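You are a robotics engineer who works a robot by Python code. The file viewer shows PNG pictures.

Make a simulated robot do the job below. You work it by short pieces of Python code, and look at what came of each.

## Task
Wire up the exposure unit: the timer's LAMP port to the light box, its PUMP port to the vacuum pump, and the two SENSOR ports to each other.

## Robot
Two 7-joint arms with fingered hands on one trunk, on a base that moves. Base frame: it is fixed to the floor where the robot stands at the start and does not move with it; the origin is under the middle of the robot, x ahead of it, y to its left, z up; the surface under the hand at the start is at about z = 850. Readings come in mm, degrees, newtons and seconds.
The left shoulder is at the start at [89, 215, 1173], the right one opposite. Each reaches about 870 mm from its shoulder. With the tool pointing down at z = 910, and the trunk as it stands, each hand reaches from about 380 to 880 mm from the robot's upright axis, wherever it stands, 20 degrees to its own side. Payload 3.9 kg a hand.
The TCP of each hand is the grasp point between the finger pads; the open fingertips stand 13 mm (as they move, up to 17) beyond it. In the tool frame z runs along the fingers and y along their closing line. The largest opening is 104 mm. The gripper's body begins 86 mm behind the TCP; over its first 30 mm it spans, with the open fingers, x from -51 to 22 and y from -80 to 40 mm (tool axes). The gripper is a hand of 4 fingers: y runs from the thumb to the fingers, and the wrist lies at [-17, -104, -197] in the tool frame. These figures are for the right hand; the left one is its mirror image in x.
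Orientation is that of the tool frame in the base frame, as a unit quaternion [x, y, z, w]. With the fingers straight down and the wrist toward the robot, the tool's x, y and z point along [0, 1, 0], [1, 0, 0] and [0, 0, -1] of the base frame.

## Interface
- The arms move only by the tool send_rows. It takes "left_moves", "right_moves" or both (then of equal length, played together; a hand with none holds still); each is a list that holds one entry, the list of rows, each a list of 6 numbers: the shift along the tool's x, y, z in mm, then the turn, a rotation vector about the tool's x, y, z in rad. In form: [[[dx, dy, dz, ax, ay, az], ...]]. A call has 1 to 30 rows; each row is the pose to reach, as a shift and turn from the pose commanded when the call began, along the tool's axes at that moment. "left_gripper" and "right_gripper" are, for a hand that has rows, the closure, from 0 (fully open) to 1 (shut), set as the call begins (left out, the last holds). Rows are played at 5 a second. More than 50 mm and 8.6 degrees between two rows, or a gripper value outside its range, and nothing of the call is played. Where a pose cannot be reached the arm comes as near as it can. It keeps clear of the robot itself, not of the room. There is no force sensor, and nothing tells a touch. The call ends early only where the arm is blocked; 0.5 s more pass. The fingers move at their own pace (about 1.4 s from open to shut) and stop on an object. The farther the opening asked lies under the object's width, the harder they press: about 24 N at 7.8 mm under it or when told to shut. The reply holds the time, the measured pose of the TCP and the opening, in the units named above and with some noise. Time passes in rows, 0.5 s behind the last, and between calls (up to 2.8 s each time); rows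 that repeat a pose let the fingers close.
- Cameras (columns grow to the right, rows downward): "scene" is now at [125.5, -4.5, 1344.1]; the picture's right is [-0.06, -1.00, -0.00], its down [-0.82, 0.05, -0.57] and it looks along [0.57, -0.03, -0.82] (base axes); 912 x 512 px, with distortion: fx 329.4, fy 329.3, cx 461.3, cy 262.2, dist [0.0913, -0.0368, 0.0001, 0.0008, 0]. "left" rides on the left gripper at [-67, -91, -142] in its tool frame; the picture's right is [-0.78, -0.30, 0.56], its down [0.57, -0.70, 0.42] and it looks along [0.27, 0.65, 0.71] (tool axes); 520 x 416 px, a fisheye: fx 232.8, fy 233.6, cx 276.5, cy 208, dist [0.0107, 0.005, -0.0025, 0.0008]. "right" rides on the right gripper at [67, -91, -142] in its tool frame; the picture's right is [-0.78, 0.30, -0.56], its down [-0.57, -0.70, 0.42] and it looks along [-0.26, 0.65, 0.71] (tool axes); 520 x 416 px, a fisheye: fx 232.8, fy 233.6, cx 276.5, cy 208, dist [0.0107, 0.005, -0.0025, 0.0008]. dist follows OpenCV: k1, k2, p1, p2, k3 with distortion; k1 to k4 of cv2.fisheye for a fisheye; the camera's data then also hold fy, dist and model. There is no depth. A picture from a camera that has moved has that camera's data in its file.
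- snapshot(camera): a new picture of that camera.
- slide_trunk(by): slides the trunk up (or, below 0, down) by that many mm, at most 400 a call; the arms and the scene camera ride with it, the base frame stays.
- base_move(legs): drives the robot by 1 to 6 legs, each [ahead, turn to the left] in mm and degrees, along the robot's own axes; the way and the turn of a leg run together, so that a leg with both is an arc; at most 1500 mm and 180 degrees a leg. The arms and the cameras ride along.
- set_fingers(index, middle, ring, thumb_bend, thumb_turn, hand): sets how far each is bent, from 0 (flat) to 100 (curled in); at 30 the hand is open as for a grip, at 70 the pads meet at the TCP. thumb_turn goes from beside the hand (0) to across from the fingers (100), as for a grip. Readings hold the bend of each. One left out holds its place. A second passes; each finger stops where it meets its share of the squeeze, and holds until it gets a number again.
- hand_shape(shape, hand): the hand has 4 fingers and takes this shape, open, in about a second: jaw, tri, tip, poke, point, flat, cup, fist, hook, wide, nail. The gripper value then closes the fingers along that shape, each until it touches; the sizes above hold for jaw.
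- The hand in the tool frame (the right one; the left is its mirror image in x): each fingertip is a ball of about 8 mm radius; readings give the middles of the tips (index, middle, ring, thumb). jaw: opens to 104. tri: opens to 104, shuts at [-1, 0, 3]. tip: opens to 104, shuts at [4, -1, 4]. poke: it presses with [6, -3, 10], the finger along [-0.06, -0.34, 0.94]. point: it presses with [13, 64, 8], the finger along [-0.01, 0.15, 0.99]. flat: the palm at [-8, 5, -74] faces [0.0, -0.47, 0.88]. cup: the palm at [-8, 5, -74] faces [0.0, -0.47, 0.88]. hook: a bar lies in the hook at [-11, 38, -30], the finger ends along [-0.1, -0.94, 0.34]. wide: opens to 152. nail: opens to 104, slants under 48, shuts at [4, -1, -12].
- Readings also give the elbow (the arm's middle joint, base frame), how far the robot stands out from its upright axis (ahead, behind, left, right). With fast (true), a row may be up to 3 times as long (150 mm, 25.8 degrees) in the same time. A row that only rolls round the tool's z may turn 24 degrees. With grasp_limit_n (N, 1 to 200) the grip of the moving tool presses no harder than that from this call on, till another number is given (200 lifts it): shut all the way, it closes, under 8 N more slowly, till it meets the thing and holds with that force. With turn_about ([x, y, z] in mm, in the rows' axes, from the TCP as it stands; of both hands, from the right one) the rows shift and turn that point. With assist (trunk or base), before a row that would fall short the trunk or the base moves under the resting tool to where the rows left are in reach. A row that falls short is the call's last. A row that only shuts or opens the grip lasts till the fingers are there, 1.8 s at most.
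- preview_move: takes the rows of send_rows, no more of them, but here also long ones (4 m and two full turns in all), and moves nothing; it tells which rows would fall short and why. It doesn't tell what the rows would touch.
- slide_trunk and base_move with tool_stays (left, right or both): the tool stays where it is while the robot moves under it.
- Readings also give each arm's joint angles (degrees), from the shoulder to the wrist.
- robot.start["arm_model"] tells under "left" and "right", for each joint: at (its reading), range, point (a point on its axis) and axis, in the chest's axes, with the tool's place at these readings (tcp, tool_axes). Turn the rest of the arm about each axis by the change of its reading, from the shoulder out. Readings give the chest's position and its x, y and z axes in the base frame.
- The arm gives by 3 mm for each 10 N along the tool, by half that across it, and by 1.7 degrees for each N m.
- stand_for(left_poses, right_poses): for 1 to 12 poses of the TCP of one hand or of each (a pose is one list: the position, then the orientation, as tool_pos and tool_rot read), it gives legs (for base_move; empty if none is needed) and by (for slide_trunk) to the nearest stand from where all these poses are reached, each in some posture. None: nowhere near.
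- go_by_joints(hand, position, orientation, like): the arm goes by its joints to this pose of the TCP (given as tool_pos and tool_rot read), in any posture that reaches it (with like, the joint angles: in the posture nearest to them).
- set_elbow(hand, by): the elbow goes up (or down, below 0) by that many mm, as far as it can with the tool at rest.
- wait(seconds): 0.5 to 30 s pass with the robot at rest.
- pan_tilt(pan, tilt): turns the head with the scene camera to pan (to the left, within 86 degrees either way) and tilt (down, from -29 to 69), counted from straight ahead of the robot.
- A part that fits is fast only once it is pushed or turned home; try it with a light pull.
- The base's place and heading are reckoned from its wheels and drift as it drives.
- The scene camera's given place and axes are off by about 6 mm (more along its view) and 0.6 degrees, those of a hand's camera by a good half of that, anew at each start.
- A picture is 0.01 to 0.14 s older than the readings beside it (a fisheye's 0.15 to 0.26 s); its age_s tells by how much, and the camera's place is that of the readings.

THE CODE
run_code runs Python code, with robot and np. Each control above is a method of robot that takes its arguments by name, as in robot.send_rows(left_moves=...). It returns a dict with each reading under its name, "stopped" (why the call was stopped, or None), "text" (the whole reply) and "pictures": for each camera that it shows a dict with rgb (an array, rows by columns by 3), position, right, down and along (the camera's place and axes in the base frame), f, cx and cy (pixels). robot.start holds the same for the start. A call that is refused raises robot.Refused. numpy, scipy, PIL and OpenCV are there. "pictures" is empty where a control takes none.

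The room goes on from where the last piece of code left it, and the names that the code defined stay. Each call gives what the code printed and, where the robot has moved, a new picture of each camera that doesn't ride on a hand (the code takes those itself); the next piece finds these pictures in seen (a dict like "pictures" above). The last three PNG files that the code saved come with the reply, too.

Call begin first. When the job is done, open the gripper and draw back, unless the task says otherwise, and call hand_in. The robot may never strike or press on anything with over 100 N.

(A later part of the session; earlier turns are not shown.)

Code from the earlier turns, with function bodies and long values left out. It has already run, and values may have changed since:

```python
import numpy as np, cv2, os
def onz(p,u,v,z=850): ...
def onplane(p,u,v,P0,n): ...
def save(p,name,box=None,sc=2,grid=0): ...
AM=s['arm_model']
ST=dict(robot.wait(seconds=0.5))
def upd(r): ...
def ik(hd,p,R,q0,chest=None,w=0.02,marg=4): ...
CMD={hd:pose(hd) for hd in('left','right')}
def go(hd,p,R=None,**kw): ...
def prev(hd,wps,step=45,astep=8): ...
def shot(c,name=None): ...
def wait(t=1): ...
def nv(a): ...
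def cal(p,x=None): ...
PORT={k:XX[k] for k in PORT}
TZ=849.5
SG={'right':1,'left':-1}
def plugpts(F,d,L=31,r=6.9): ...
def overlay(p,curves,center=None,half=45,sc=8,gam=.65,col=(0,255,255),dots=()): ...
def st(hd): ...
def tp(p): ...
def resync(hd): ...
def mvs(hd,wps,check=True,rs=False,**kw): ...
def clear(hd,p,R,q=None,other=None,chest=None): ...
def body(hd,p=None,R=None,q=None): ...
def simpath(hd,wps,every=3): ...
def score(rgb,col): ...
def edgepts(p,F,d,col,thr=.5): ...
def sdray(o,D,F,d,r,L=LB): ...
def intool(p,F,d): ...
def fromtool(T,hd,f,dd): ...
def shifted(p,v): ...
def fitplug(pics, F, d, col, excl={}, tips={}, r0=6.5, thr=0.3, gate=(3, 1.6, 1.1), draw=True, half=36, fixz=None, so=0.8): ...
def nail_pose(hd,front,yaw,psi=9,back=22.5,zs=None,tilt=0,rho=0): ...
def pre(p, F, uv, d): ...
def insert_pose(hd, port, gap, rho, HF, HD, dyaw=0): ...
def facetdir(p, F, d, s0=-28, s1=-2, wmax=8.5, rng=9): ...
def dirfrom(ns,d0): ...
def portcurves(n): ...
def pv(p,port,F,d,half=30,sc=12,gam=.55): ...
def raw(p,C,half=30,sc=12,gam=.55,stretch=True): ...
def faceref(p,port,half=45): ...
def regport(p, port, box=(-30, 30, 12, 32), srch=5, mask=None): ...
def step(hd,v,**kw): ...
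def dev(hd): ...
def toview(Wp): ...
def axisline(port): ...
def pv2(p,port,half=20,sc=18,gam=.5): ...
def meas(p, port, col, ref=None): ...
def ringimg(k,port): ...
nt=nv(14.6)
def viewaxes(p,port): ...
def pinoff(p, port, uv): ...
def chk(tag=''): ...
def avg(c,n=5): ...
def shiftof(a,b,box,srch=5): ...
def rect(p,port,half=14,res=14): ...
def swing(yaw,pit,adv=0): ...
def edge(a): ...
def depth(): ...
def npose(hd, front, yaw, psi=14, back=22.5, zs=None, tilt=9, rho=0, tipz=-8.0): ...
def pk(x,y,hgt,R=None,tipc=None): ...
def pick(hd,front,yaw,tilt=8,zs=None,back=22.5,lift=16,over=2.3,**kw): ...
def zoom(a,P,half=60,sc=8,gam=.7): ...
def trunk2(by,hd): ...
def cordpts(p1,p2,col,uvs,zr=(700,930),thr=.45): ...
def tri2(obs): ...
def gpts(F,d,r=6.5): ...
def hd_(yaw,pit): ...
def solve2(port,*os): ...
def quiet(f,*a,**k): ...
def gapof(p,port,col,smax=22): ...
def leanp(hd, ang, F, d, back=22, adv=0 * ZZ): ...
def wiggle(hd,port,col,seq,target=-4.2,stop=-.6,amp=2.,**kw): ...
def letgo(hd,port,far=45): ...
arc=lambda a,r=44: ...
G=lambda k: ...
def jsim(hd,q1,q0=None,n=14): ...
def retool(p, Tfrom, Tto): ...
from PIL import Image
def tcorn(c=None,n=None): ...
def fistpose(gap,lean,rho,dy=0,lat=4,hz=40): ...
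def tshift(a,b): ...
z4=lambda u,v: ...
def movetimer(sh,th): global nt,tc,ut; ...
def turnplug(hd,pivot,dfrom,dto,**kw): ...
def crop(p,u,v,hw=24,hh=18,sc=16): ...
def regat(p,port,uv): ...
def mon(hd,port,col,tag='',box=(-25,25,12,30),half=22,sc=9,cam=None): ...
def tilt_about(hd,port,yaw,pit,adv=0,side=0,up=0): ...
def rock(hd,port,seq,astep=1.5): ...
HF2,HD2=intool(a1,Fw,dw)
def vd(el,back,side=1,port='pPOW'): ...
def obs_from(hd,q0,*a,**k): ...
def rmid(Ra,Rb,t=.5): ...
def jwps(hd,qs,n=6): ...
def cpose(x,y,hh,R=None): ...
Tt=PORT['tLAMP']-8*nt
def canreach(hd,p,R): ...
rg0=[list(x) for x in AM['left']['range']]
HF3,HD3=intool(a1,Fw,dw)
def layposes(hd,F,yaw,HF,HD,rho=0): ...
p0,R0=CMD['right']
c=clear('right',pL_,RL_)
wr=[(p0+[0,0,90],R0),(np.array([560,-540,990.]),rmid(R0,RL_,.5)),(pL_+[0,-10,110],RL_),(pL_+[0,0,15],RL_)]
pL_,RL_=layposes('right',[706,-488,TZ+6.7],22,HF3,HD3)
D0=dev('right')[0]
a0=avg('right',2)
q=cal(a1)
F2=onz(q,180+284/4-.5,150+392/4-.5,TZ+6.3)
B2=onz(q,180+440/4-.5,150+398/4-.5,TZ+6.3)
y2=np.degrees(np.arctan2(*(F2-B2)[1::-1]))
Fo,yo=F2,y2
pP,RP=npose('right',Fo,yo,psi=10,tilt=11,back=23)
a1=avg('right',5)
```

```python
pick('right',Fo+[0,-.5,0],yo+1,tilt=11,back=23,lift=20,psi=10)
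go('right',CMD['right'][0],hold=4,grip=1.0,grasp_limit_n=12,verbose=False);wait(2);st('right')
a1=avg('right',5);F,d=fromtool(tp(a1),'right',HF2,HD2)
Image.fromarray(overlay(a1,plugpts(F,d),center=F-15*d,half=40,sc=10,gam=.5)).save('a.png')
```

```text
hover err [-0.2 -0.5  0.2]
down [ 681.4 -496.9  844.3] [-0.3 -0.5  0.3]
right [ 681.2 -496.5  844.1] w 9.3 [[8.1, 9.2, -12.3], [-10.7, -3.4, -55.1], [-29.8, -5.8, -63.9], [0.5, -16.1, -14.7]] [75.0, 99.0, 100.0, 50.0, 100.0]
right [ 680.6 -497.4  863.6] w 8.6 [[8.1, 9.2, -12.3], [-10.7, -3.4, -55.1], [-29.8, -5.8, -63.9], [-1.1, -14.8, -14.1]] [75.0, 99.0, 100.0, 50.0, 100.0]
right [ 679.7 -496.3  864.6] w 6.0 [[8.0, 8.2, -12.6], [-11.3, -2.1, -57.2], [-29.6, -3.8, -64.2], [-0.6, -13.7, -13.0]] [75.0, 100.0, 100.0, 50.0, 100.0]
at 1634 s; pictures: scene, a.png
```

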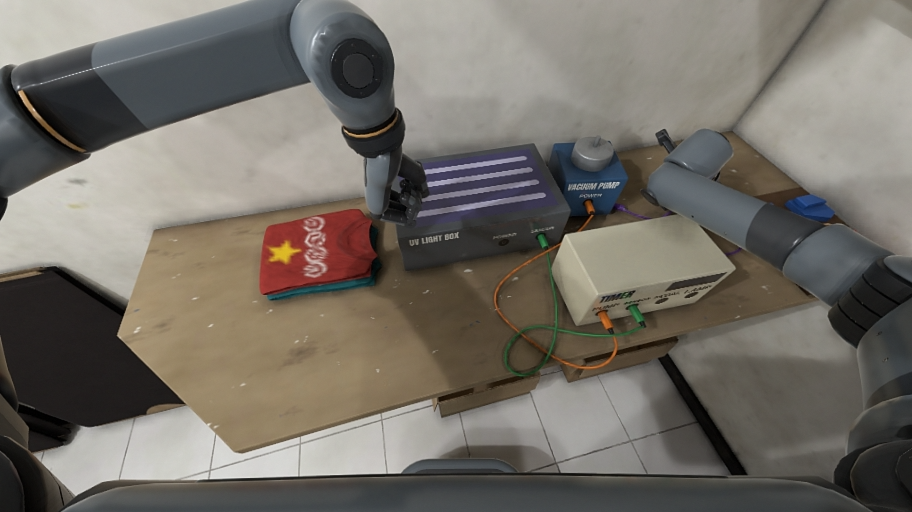

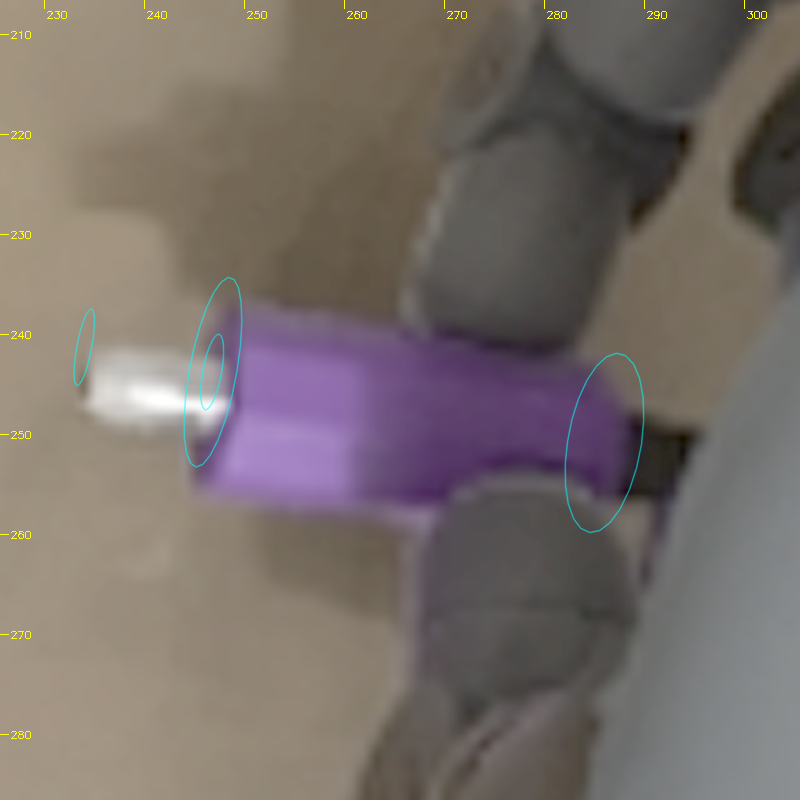

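```python
go('right',CMD['right'][0]-[0,0,12],step=4,verbose=False)
r=upd(robot.set_fingers(thumb_turn=97,hand='right'));print(r['text'][:300]);wait(1);st('right')
a1=avg('right',5);F,d=fromtool(tp(a1),'right',HF2,HD2)
Image.fromarray(overlay(a1,plugpts(F,d),center=F-15*d,half=40,sc=10,gam=.5)).save('a.png')
```

```text
clock: 1635.7
left_tool_pos: [471.3, 38.2, 1079.5]
left_tool_rot: [-0.083, 0.919, -0.385, 0.03]
left_gripper_width: 0.0
left_shape: fist
left_bend: [99.0, 100.0, 100.0, 85.0, 84.0]
left_fingertips: [[-7.9, -4.7, -55.5], [11.2, -7.1, -55.9], [29.8, -8.6, -62.3], [-20.8, 16.9, -18.3]]
left_joint angle
right [ 680.3 -496.6  853.5] w 9.8 [[7.7, 9.6, -11.6], [-11.3, -2.1, -57.2], [-29.6, -3.8, -64.2], [6.0, -16.3, -12.5]] [75.0, 100.0, 100.0, 50.0, 97.0]
at 1637 s; pictures: scene, a.png
```

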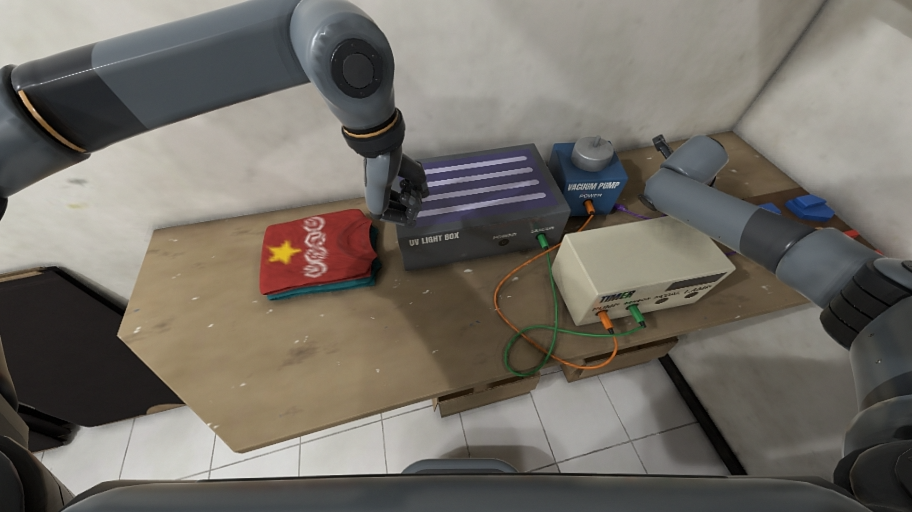

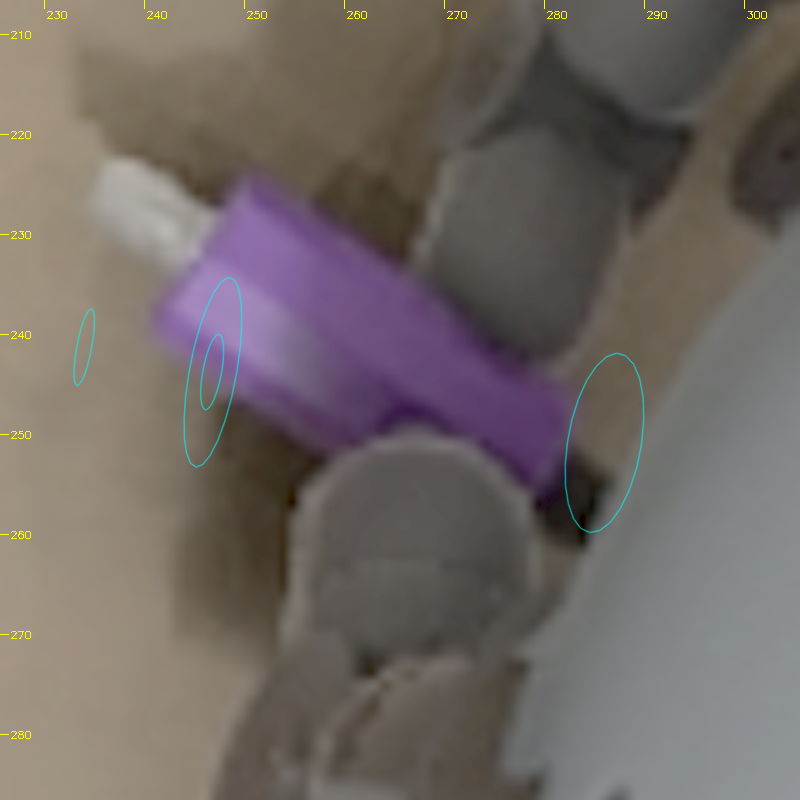

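```python
def inhand(hd,pit=10,F=None,d=None):
    a=avg(hd,5);F,d=fromtool(tp(a),hd,HF2 if F is None else F,HD2 if d is None else d)
    return a,overlay(a,plugpts(F,d),center=F-15*d,half=35,sc=9,gam=.5)
def tipsavg(hd,n=5):
    T=[]
    for i in range(n): wait(.5);T.append(ST[hd+'_fingertips'])
    T=np.mean(T,0);print('index',T[0],'thumb',T[3],'dist',round(np.linalg.norm(T[0]-T[3]),1),ST[hd+'_bend'],ST[hd+'_shape'])
upd(robot.set_fingers(thumb_turn=98.7,hand='right'));tipsavg('right',2);a,i1=inhand('right')
upd(robot.set_fingers(index=80,hand='right'));tipsavg('right',2);a,i2=inhand('right')
Image.fromarray(np.hstack([i1,i2])).save('a.png')
```

```text
index [  7.7   9.6 -11.6] thumb [  8.7 -15.7 -12.7] dist 25.3 [75.0, 100.0, 100.0, 50.0, 96.0] fingers
index [ 8.  11.7 -6.9] thumb [  8.9 -12.9 -13.6] dist 25.5 [73.0, 100.0, 100.0, 50.0, 95.0] fingers
at 1641 s; pictures: scene, a.png
```

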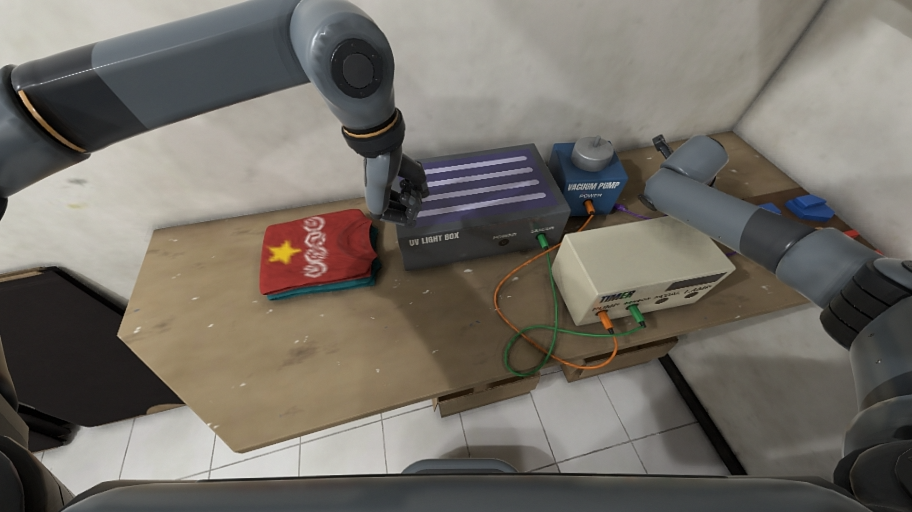

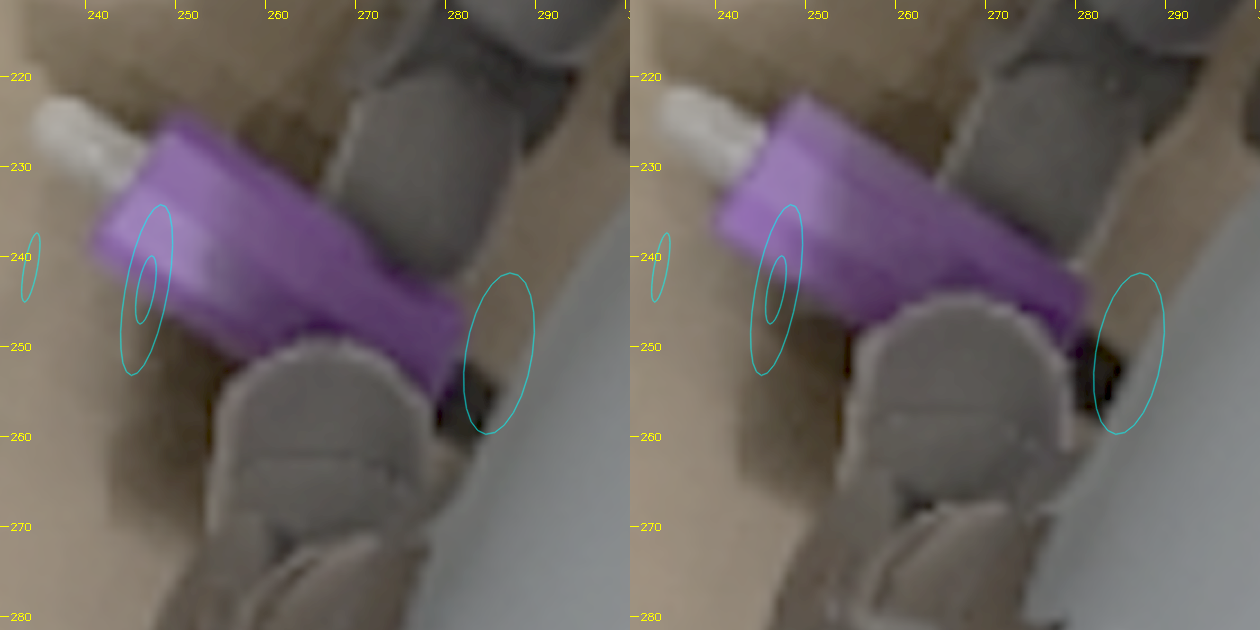

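```python
D0=dev('right')[0]
for i in range(4):
    step('right',[0,0,-2.2],step=1.5);wait(.5);d_=dev('right')[0]-D0;print(d_)
    if d_[2]>1.2: break
go('right',CMD['right'][0]+[0,0,1.5],hold=6,grip=.77,verbose=False);wait(1);st('right');print(ST['right_shape'])
go('right',CMD['right'][0]+[0,0,22],step=4,verbose=False);wait(.8)
a1=avg('right',5);save(a1,'r.png',(200,190,320,300),8,grid=10)
```

```text
[ 1.4 -0.5  0.3]
[-0.2 -0.6  1. ]
[ 0.4 -1.4  1.9]
right [ 680.8 -498.   846.5] w 26.4 [[9.0, 18.9, -12.3], [-11.2, -3.8, -46.2], [-30.3, -6.7, -53.6], [-0.3, -20.9, -12.8]] [71.0, 93.0, 95.0, 50.0, 100.0]
nail
at 1649 s; pictures: scene, r.png
```

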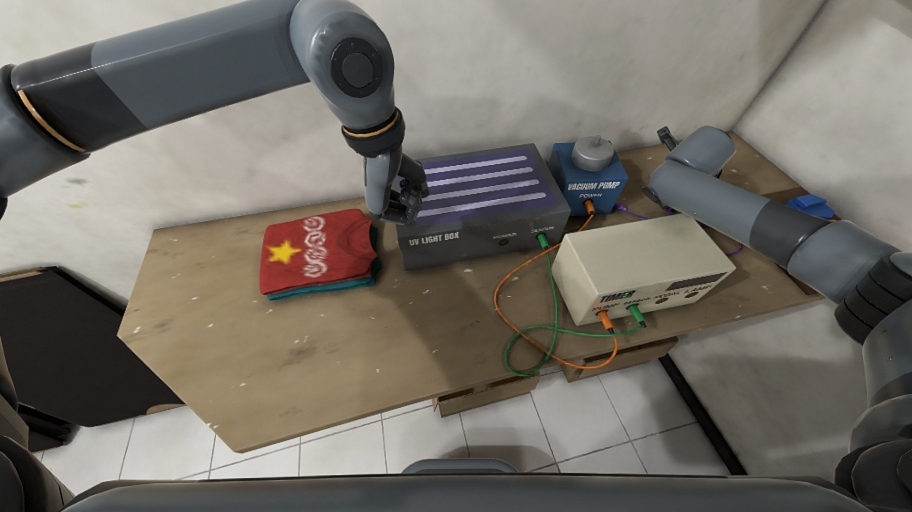

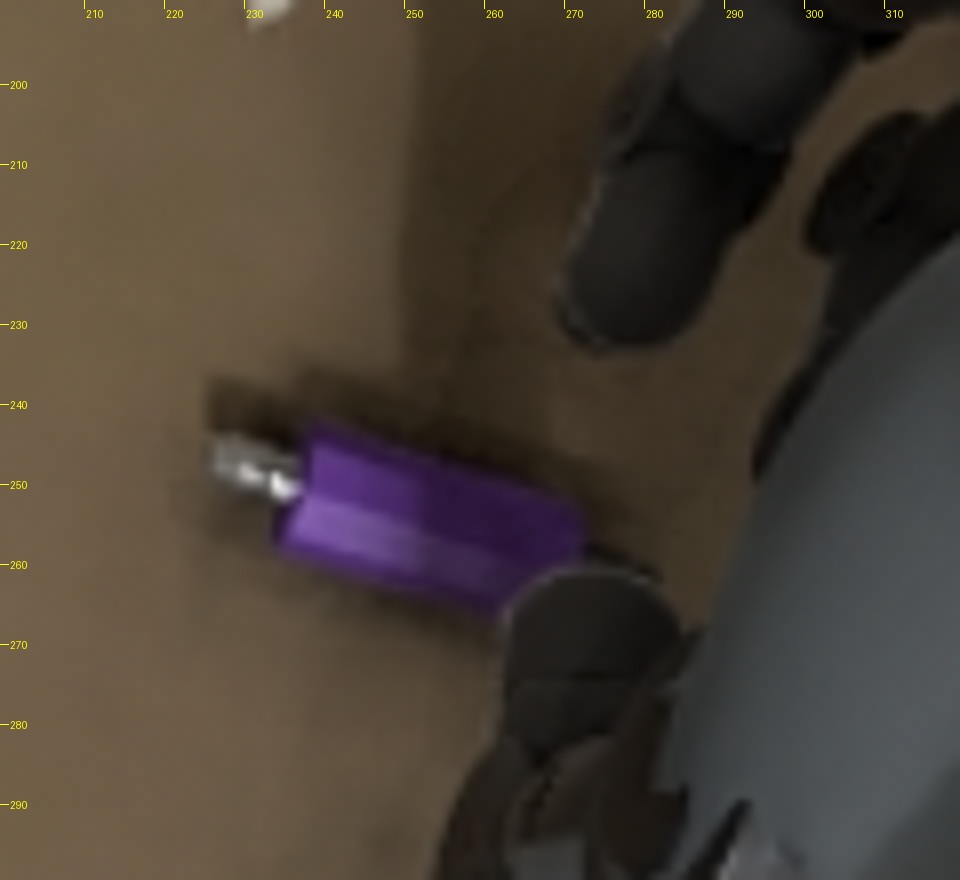

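```python
q=cal(a1);F2=onz(q,236,250,TZ+6.3);B2=onz(q,270,260,TZ+6.3);y2=np.degrees(np.arctan2(*(F2-B2)[1::-1]));print(F2,B2,y2,np.linalg.norm(F2-B2))
Fo,yo=F2,y2
pP,RP=npose('right',Fo,yo,psi=8,tilt=11,back=23.3)
go('right',pP+[0,0,18],RP,step=5,astep=3,verbose=False)
pick('right',Fo,yo,tilt=11,back=23.3,lift=16,psi=8)
a,i1=inhand('right')
go('right',CMD['right'][0],hold=4,grip=1.0,grasp_limit_n=9,verbose=False);tipsavg('right',3);a1,i2=inhand('right')
Image.fromarray(np.hstack([i1,i2])).save('a.png')
```

```text
[ 706.4 -487.6  855.8] [ 679.  -499.9  855.8] 24.319199566333463 29.97561337999615
hover err [ 0.8 -0.4  0.5]
down [ 683.  -498.7  847.9] [ 0.8 -0.7  3.4]
right [ 683.1 -498.7  847.8] w 7.4 [[7.9, 8.5, -11.6], [-11.5, -2.5, -54.8], [-29.7, -6.4, -62.5], [0.8, -15.5, -13.1]] [75.0, 99.0, 100.0, 50.0, 100.0]
right [ 681.5 -496.4  860.1] w 7.4 [[7.9, 8.5, -11.6], [-11.5, -2.5, -54.8], [-29.7, -6.4, -62.5], [0.8, -15.5, -13.1]] [75.0, 99.0, 100.0, 50.0, 100.0]
index [  7.9   8.5 -11.6] thumb [ -1.4 -14.8 -12.9] dist 25.1 [75.0, 100.0, 100.0, 50.0, 100.0] nail
at 1661 s; pictures: scene, a.png
```

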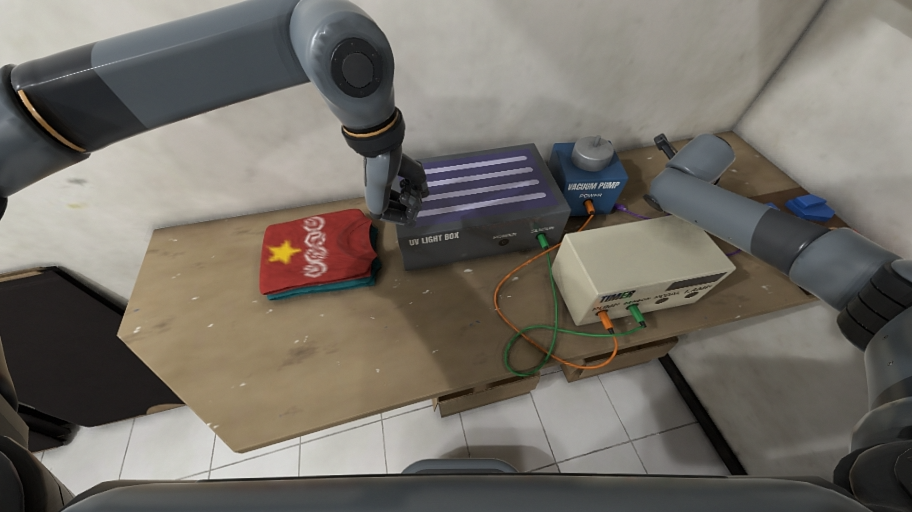

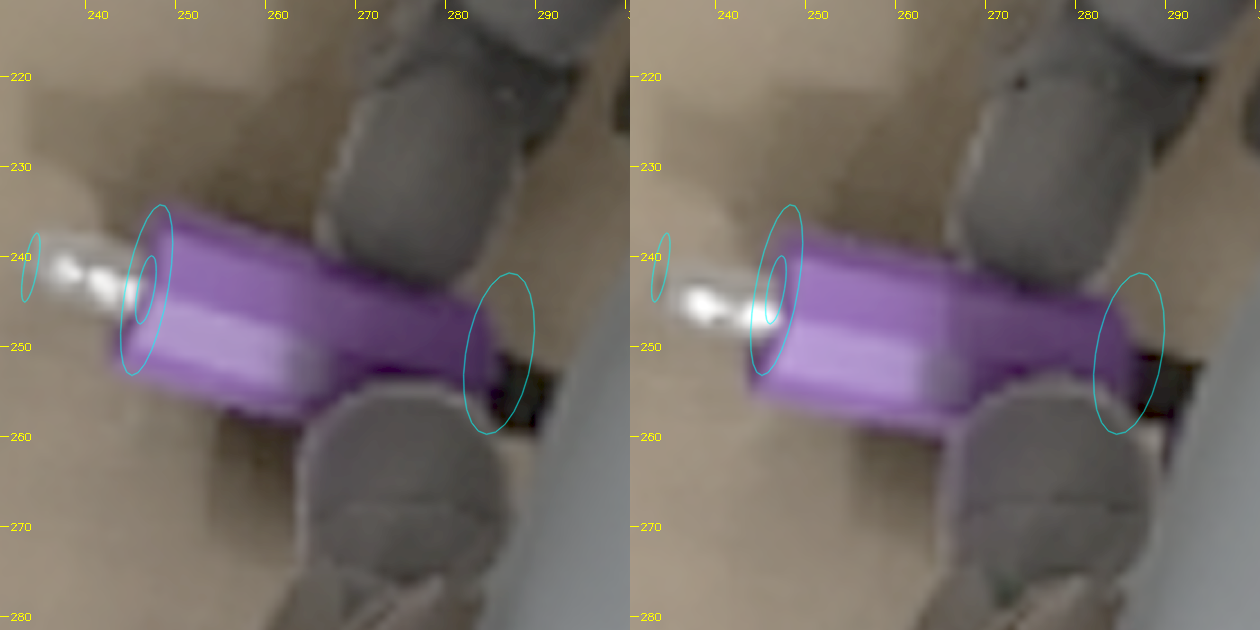

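```python
go('right',CMD['right'][0]-[0,0,6],step=3,hold=4,grip=1.0,grasp_limit_n=24,verbose=False);tipsavg('right',4);a,i1=inhand('right')
wait(6);tipsavg('right',2);a,i2=inhand('right')
Image.fromarray(np.hstack([i1,i2])).save('a.png');save(a,'r.png')
```

```text
index [  8.8   7.3 -10.5] thumb [ -1.1 -13.9 -12.6] dist 23.5 [75.0, 100.0, 100.0, 50.0, 100.0] nail
index [  8.8   7.3 -10.5] thumb [  1.6 -14.7 -12.6] dist 23.2 [75.0, 100.0, 100.0, 50.0, 100.0] nail
at 1671 s; pictures: scene, a.png, r.png
```

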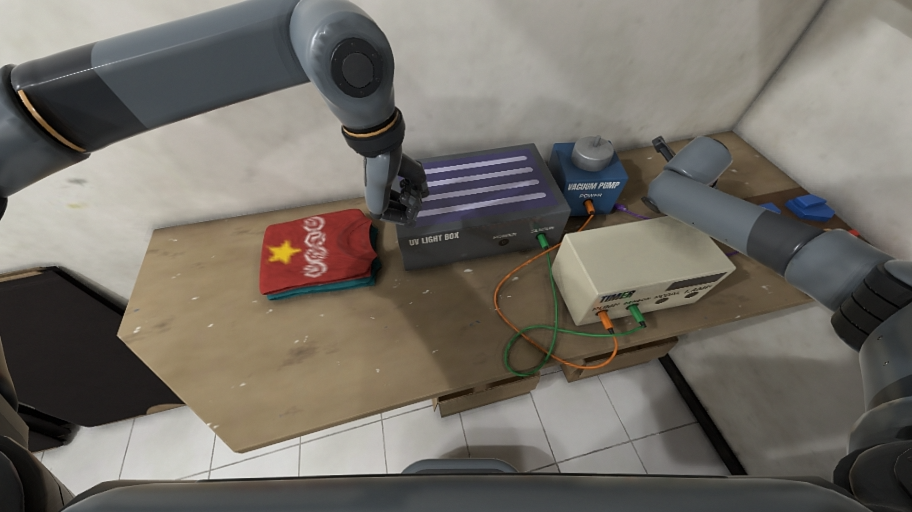

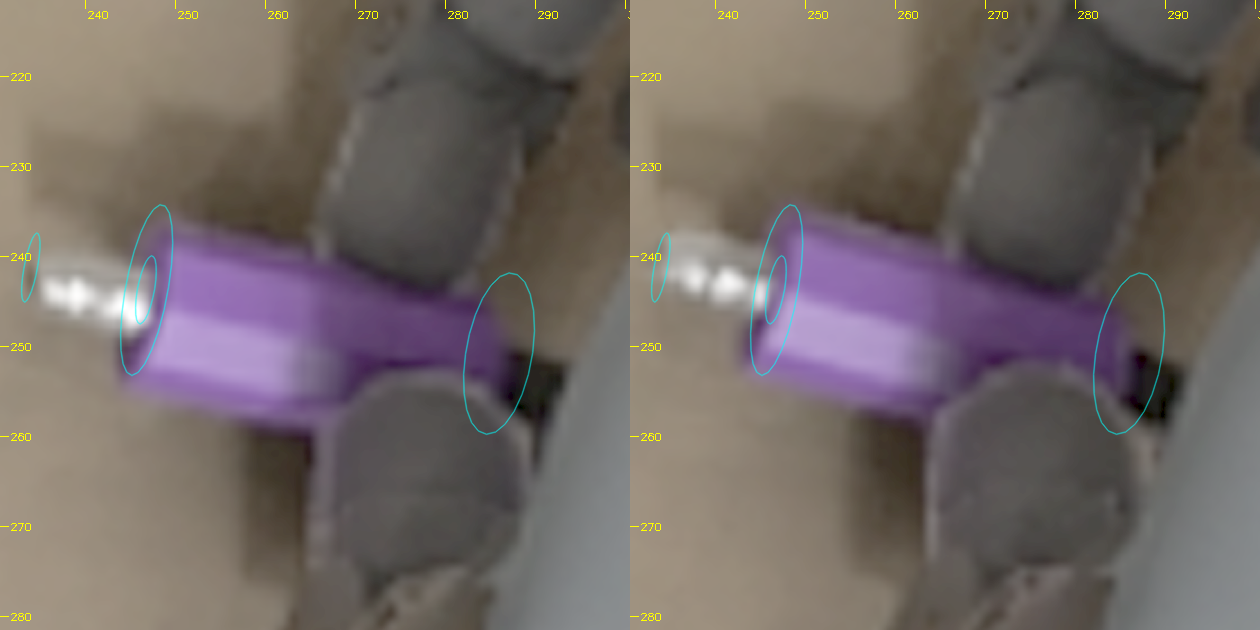

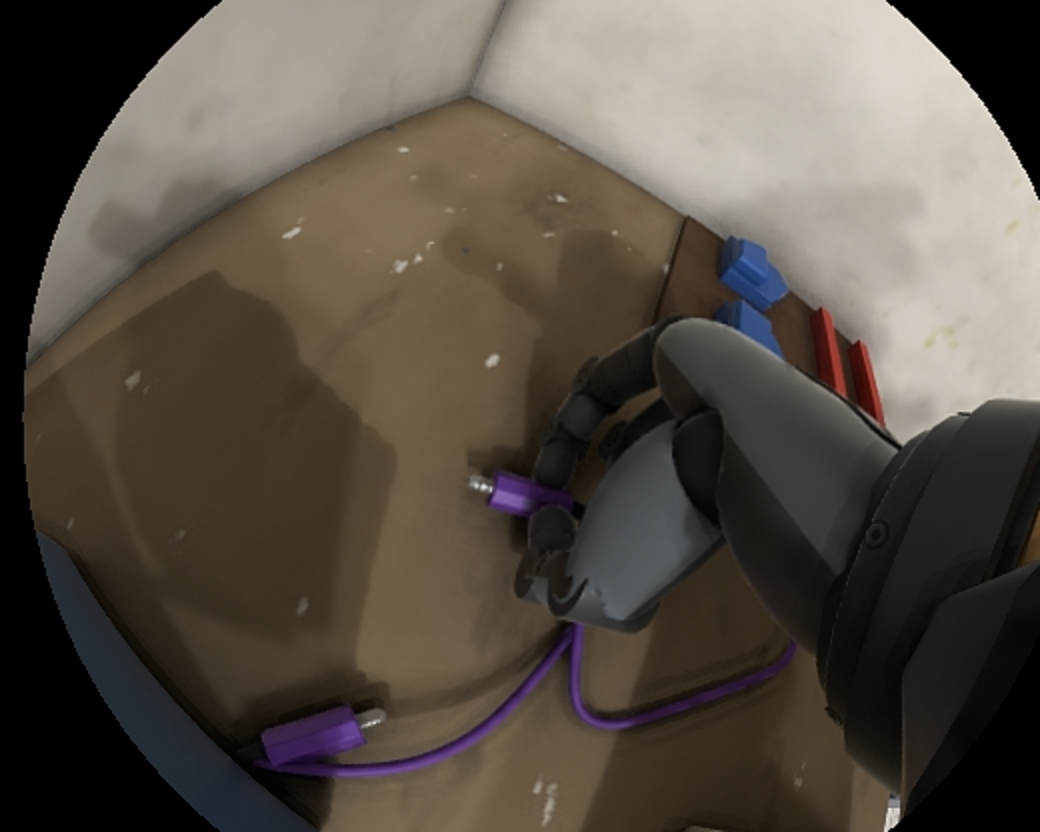

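```python
go('right',CMD['right'][0]+[0,0,20],step=4,hold=2,grip=1.0,grasp_limit_n=18,verbose=False);wait(1)
a1=avg('right',5)
def est_inhand(a,uvF,uvB,pit=10.5,z0=-6):
    hd=a['cam'];T_=tp(a);q=cal(a);m=np.array([SG[hd],1,1])
    nz=T_[1]@(m*np.array([-np.sin(np.radians(pit)),0,np.cos(np.radians(pit))]));P0=T_[0]+T_[1]@(m*np.array([24,-7,z0]))
    Fw=onplane(q,*uvF,P0,nz);Bw=onplane(q,*uvB,P0,nz);dw=(Fw-Bw)/np.linalg.norm(Fw-Bw);print('len',round(np.linalg.norm(Fw-Bw),1))
    return intool(a,Fw,dw)
HF3,HD3=est_inhand(a,(245.6,243.5),(284,252),z0=-4.5)
pI,RI=insert_pose('right','tLAMP',20,55,HF3,HD3);resync('right')
wr=[(np.array([665,-505,940.]),CMD['right'][1]),(np.array([570,-535,1000.]),insert_pose('right','tLAMP',20,25,HF3,HD3)[1]),(np.array([440,-530,1000.]),RI),(pI-35*nt+[0,-40,60],RI),(pI-15*nt,RI)]
mvs('right',wr[:3],step=15,astep=4);resync('right');mvs('right',wr[3:],step=12,astep=4);wait(1);st('right')
a1,i1=inhand('right',F=HF3,d=HD3);Image.fromarray(i1).save('a.png');save(a1,'r.png')
```

```text
len 30.9
in tool F [25.95 -8.5  -4.14] yaw to thumb 17.2 pitch down 10.0
right at [ 442.1 -532.1 1000.1] err [ 2.1 -2.1  0.1] 0.43 w 5.0 q [ 23.6  98.3 -34.4  81.3 118.8 -89.3  87.5] el [123.9, -506.2, 1271.9]
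right at [ 366.  -422.2  891.3] err [ 1.3  2.7 -1.5] 0.45 w 5.0 q [  7.9 109.9 -41.2 112.2 122.7 -56.9  95.5] el [95.4, -500.3, 1312.5]
right [ 365.8 -422.5  891.3] w 5.0 [[8.8, 7.3, -10.5], [-11.1, -3.1, -56.6], [-29.9, -5.1, -64.3], [0.1, -13.8, -13.2]] [75.0, 100.0, 100.0, 50.0, 100.0]
at 1686 s; pictures: scene, a.png, r.png
```

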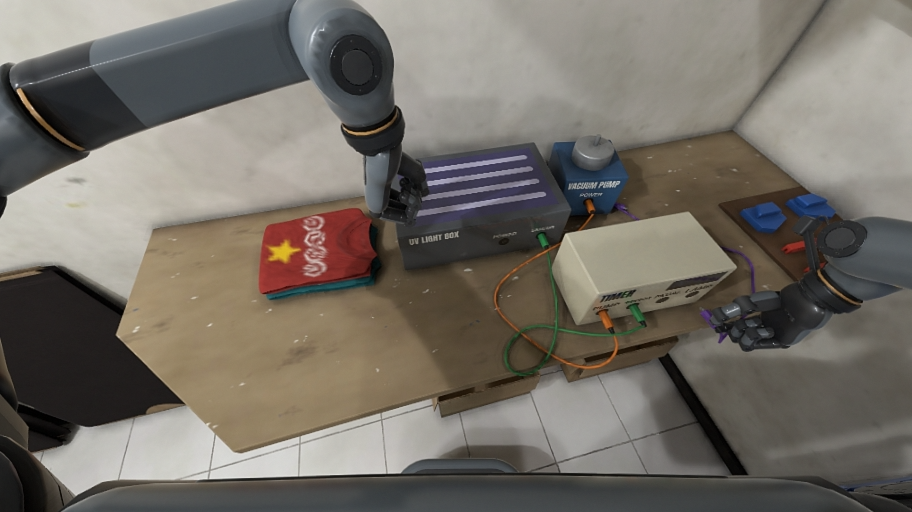

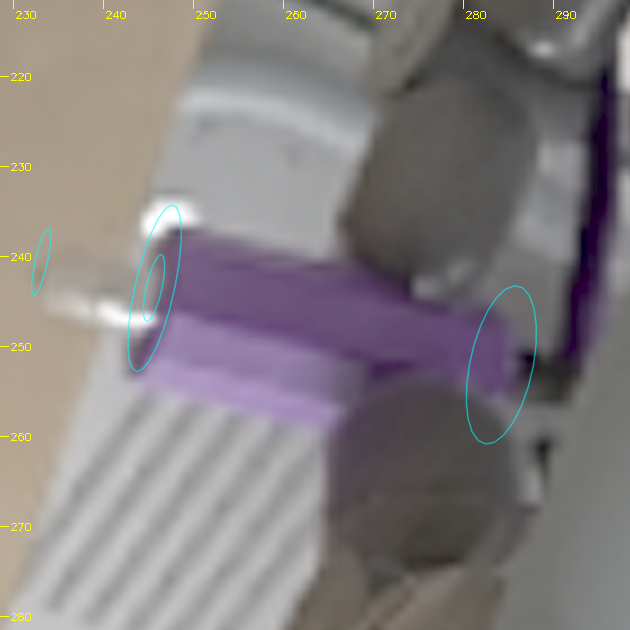

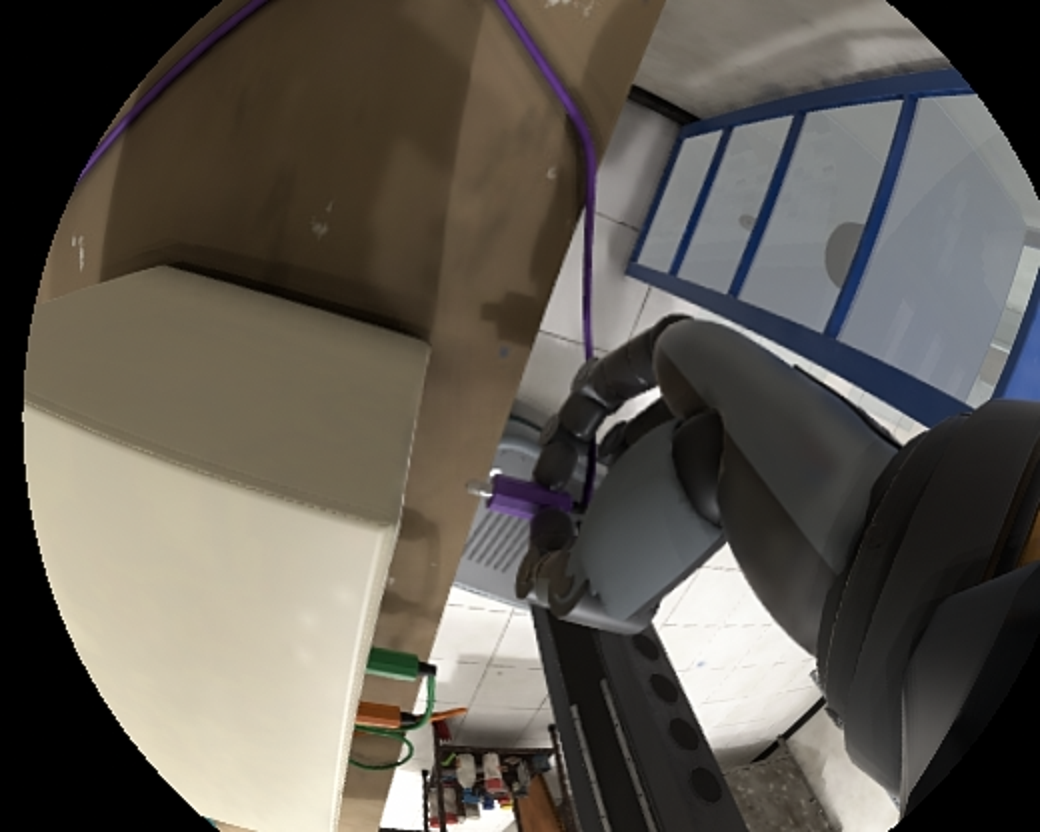

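```python
qI=ik('right',pI,RI,np.array(ST['right_joint angles']))[0];oth=body('right',pI,RI,qI)
AM['left']['range'][1]=[-11,147]
try:
  for el,bk,ds in((22,16,190),(55,14,215),(64,14,225)):
    print(el,bk,ds)
    o_=obs_from('left',[80,1,-97,73,-32,-37,89],Tt,vd(el,bk,port='tLAMP'),dist=ds,other=oth,wq=.3,starts=4,marg=22);globals()['o_%d'%el]=o_
    print([canreach('left',o[0],o[1]) for o in o_[:1]])
finally: AM['left']['range'][1]=rg0[1]
print(ST['left_joint angles'])
```

```text
22 16 190
0.5 [ 73.   0. -95.  71. -58. -39.  90.] tcp [ 455. -381. 1024.] uv [447. 211.] dist 191 [-0.47  0.81  0.36] ('timer', 8, 22)
0.5 [ 73.   0. -96.  72. -55. -41.  87.] tcp [ 459. -378. 1024.] uv [447. 203.] dist 191 [-0.47  0.81  0.36] ('timer', 8, 22)
5.4 [  87.   -3. -100.   73.  -55.  -19.   69.] tcp [ 370. -418. 1003.] uv [411. 252.] dist 213 [-0.46  0.81  0.35] ('other', 10, 21)
['legs: [] by: -100.0']
55 14 215
1.0 [ 94.  -2. -99.  73.  11. -39.  87.] tcp [ 494. -385. 1012.] uv [440. 258.] dist 218 [-0.36  0.49  0.79] ('timer', 9, 22)
1.0 [ 94.  -2. -99.  73.  11. -39.  87.] tcp [ 494. -385. 1012.] uv [440. 258.] dist 218 [-0.36  0.49  0.79] ('timer', 9, 22)
1.0 [ 94.  -2. -99.  73.  11. -39.  88.] tcp [ 494. -386. 1012.] uv [440. 259.] dist 219 [-0.36  0.49  0.79] ('timer', 9, 22)
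['legs: [[0.0, -90.0], [75.0, 0.0], [0.0, 90.0]] by: 0.0']
64 14 225
1.5 [ 98.  -3. -99.  76.  24. -48.  99.] tcp [ 493. -374. 1010.] uv [428. 288.] dist 232 [-0.33  0.36  0.87] ('timer', 9, 22)
1.5 [ 98.  -3. -99.  76.  24. -48.  99.] tcp [ 493. -374. 1010.] uv [428. 288.] dist 232 [-0.33  0.36  0.87] ('timer', 9, 22)
1.6 [ 98.  -3. -99.  76.  25. -50.  99.] tcp [ 494. -368. 1010.] uv [431. 282.] dist 233 [-0.33  0.37  0.87] ('timer', 9, 22)
['legs: [[0.0, -90.0], [75.0, 0.0], [0.0, 90.0]] by: 0.0']
[75.2, 63.3, -62.1, 108.2, -82.6, 86.6, -19.3]
at 1686 s; pictures: scene
```

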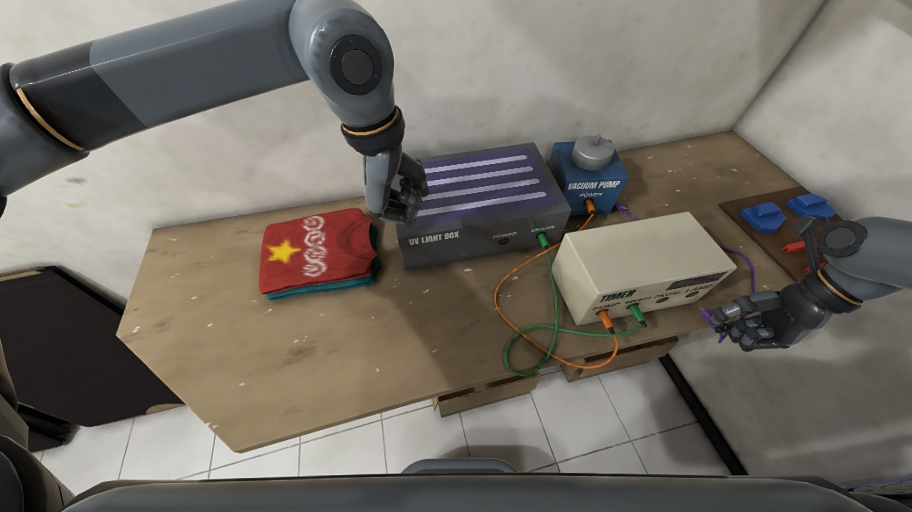

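```python
AM['left']['range'][1]=[-12,147]
try:
  for el,bk,ds in((28,15,195),(60,12,225)):
    print(el,bk,ds)
    o_=obs_from('left',[70,-3,-90,73,-80,29,-45],Tt,vd(el,bk,port='tLAMP'),dist=ds,other=oth,wq=.3,starts=4,marg=20);globals()['o_%d'%el]=o_
    print([canreach('left',o[0],o[1]) for o in o_[:3]])
finally: AM['left']['range'][1]=rg0[1]
```

```text
28 15 195
3.7 [ 78.  -4. -93.  75. -39.  -7.  29.] tcp [ 340. -434. 1014.] uv [444. 249.] dist 212 [-0.43  0.78  0.45] ('other', 10, 20)
5.8 [ 55.  -4. -99.  83. -16. -16. -98.] tcp [ 256. -415.  956.] uv [422. 104.] dist 213 [-0.43  0.79  0.44] ('cords', 3, 20)
6.4 [  56.   -4.  -83.   80. -136.   18.   19.] tcp [ 255. -411.  952.] uv [423. 110.] dist 216 [-0.43  0.78  0.45] ('cords', 3, 19)
['legs: [] by: 0.0', 'legs: [] by: 0.0', 'legs: [] by: 0.0']
60 12 225
1.7 [ 110.   -4.  -95.   61. -127.   39. -111.] tcp [ 500. -360. 1007.] uv [439. 246.] dist 232 [-0.31  0.43  0.85] ('timer', 9, 20)
1.7 [ 90.  -4. -94.  73. -70.  31. -43.] tcp [ 244. -396.  969.] uv [342.  49.] dist 233 [-0.31  0.43  0.85] ('cords', 3, 20)
1.7 [ 90.  -4. -94.  73. -70.  31. -43.] tcp [ 244. -396.  969.] uv [342.  49.] dist 233 [-0.31  0.43  0.85] ('cords', 3, 20)
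['legs: [[0.0, -90.0], [75.0, 0.0], [0.0, 90.0]] by: 0.0', 'legs: [] by: 0.0', 'legs: [] by: 0.0']
at 1686 s; pictures: scene
```

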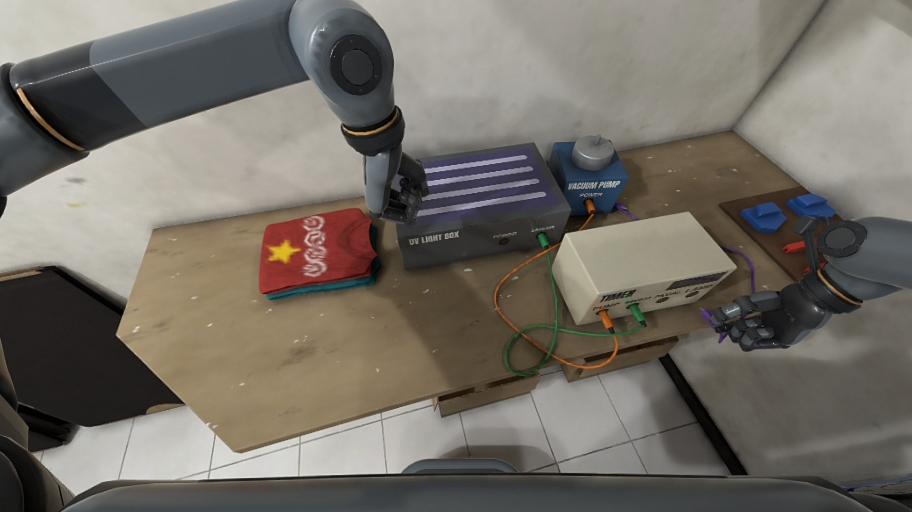

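```python
resync('right');go('right',pI+2*nt,RI,step=3)
pT1,RT1,qT1=o_60[1];pS1,RS1,qS1=o_28[2]
resync('left')
wl=jwps('left',[[88,25,-85,95,-75,50,-35],[91,3,-94,80,-70,33,-42]],4)+[(pT1,RT1)]
w_=simpath('left',wl,every=2);prev('left',wl+[(pS1+[-5,0,12],rmid(RT1,RS1)),(pS1,RS1)])
```

```text
right at [ 381.4 -420.8  893.5] err [0.2 0.4 0.7] 0.5 w 5.0 q [  9.8 106.4 -40.  110.3 119.4 -60.6  98.7] el [100.7, -503.9, 1295.7]
[ 465.   11. 1075.] 0.0 [ 93.  64. -85. 108. -72.  72. -23.] el [ 308.  397. 1322.] ('light', 6, 102)
[ 453.  -44. 1067.] 0.0 [ 91.  57. -83. 106. -72.  68. -26.] el [ 332.  371. 1306.] ('light', 6, 105)
[ 432.  -95. 1058.] 0.0 [ 89.  50. -82. 104. -73.  64. -27.] el [ 350.  343. 1288.] ('cords', 4, 112)
[ 408. -144. 1048.] 0.0 [ 87.  42. -81. 101. -74.  61. -29.] el [ 365.  313. 1270.] ('timer', 10, 84)
[ 381. -190. 1038.] 0.0 [ 86.  35. -81.  98. -76.  58. -31.] el [ 375.  280. 1252.] ('timer', 10, 49)
[ 348. -228. 1025.] 0.0 [ 85.  28. -81.  96. -78.  55. -33.] el [ 380.  249. 1236.] ('timer', 6, 26)
[ 324. -262. 1013.] 0.0 [ 84.  22. -82.  93. -79.  52. -35.] el [ 380.  219. 1222.] ('timer', 4, 25)
[ 307. -292. 1002.] 0.0 [ 84.  16. -83.  89. -80.  49. -36.] el [ 378.  194. 1211.] ('timer', 3, 25)
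[ 289. -320.  990.] 0.0 [ 84.  11. -85.  85. -80.  45. -37.] el [ 373.  168. 1202.] ('cords', 4, 28)
[ 269. -346.  978.] 0.0 [ 83.   5. -86.  81. -81.  42. -39.] el [ 366.  143. 1193.] ('cords', 4, 15)
[ 251. -377.  970.] 0.0 [ 84.  -1. -88.  76. -80.  38. -40.] el [ 355.  115. 1186.] ('cords', 4, 12)
[ 244. -396.  969.] 0.0 [ 84.  -4. -88.  73. -79.  36. -41.] el [ 348.   99. 1184.] ('cords', 3, 20)
worst ('cords', 4, 11)
every row is in reach
left fingertips at the last pose, as now bent (base frame): [[259.0, -355.0, 940.0], [240.0, -355.0, 944.0], [222.0, -349.0, 947.0], [271.0, -396.0, 926.0]]
at 1689 s; pictures: scene
```

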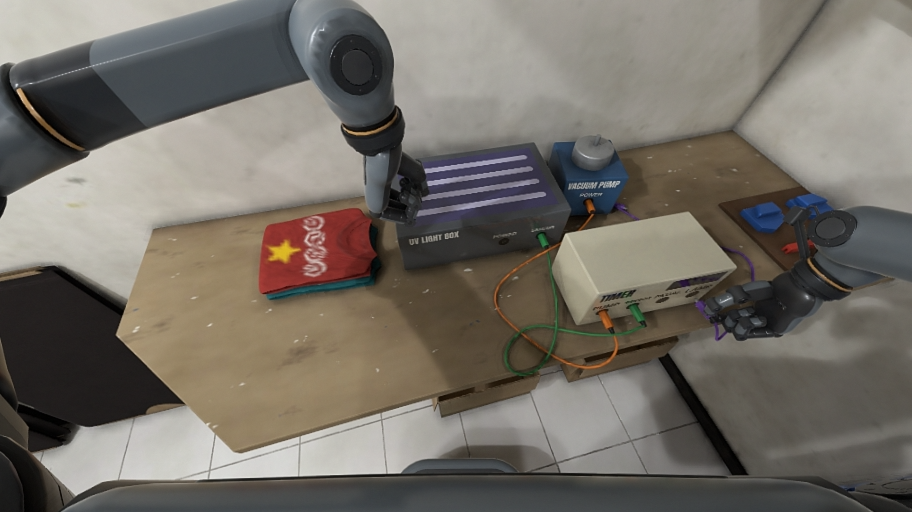

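```python
wl2=[(p+[0,0,14],R) for p,R in wl[:-1]]+[wl[-1]]
mvs('left',wl2,step=22,astep=5);wait(1)
b1=avg('left',6);q1=regport(b1,'tLAMP',box=(-22,22,12,30),srch=7)
Image.fromarray(np.hstack([pv2(q1,'tLAMP',half=25,sc=14),overlay(q1,axisline('tLAMP'),center=PORT['tLAMP']-25*nt,half=50,sc=7)])).save('a.png');save(b1,'l.png')
```

```text
left at [ 242.1 -397.1  965.2] err [-1.9 -1.  -3.4] 0.56 w 0.0 q [ 73.5  -5.7 -80.1  72.2 -93.7  45.  -39.2] el [335.6, 107.1, 1137.2]
port px [341.14  42.02] shift [-1.33  1.46] ncc 0.92
at 1696 s; pictures: scene, a.png, l.png
```

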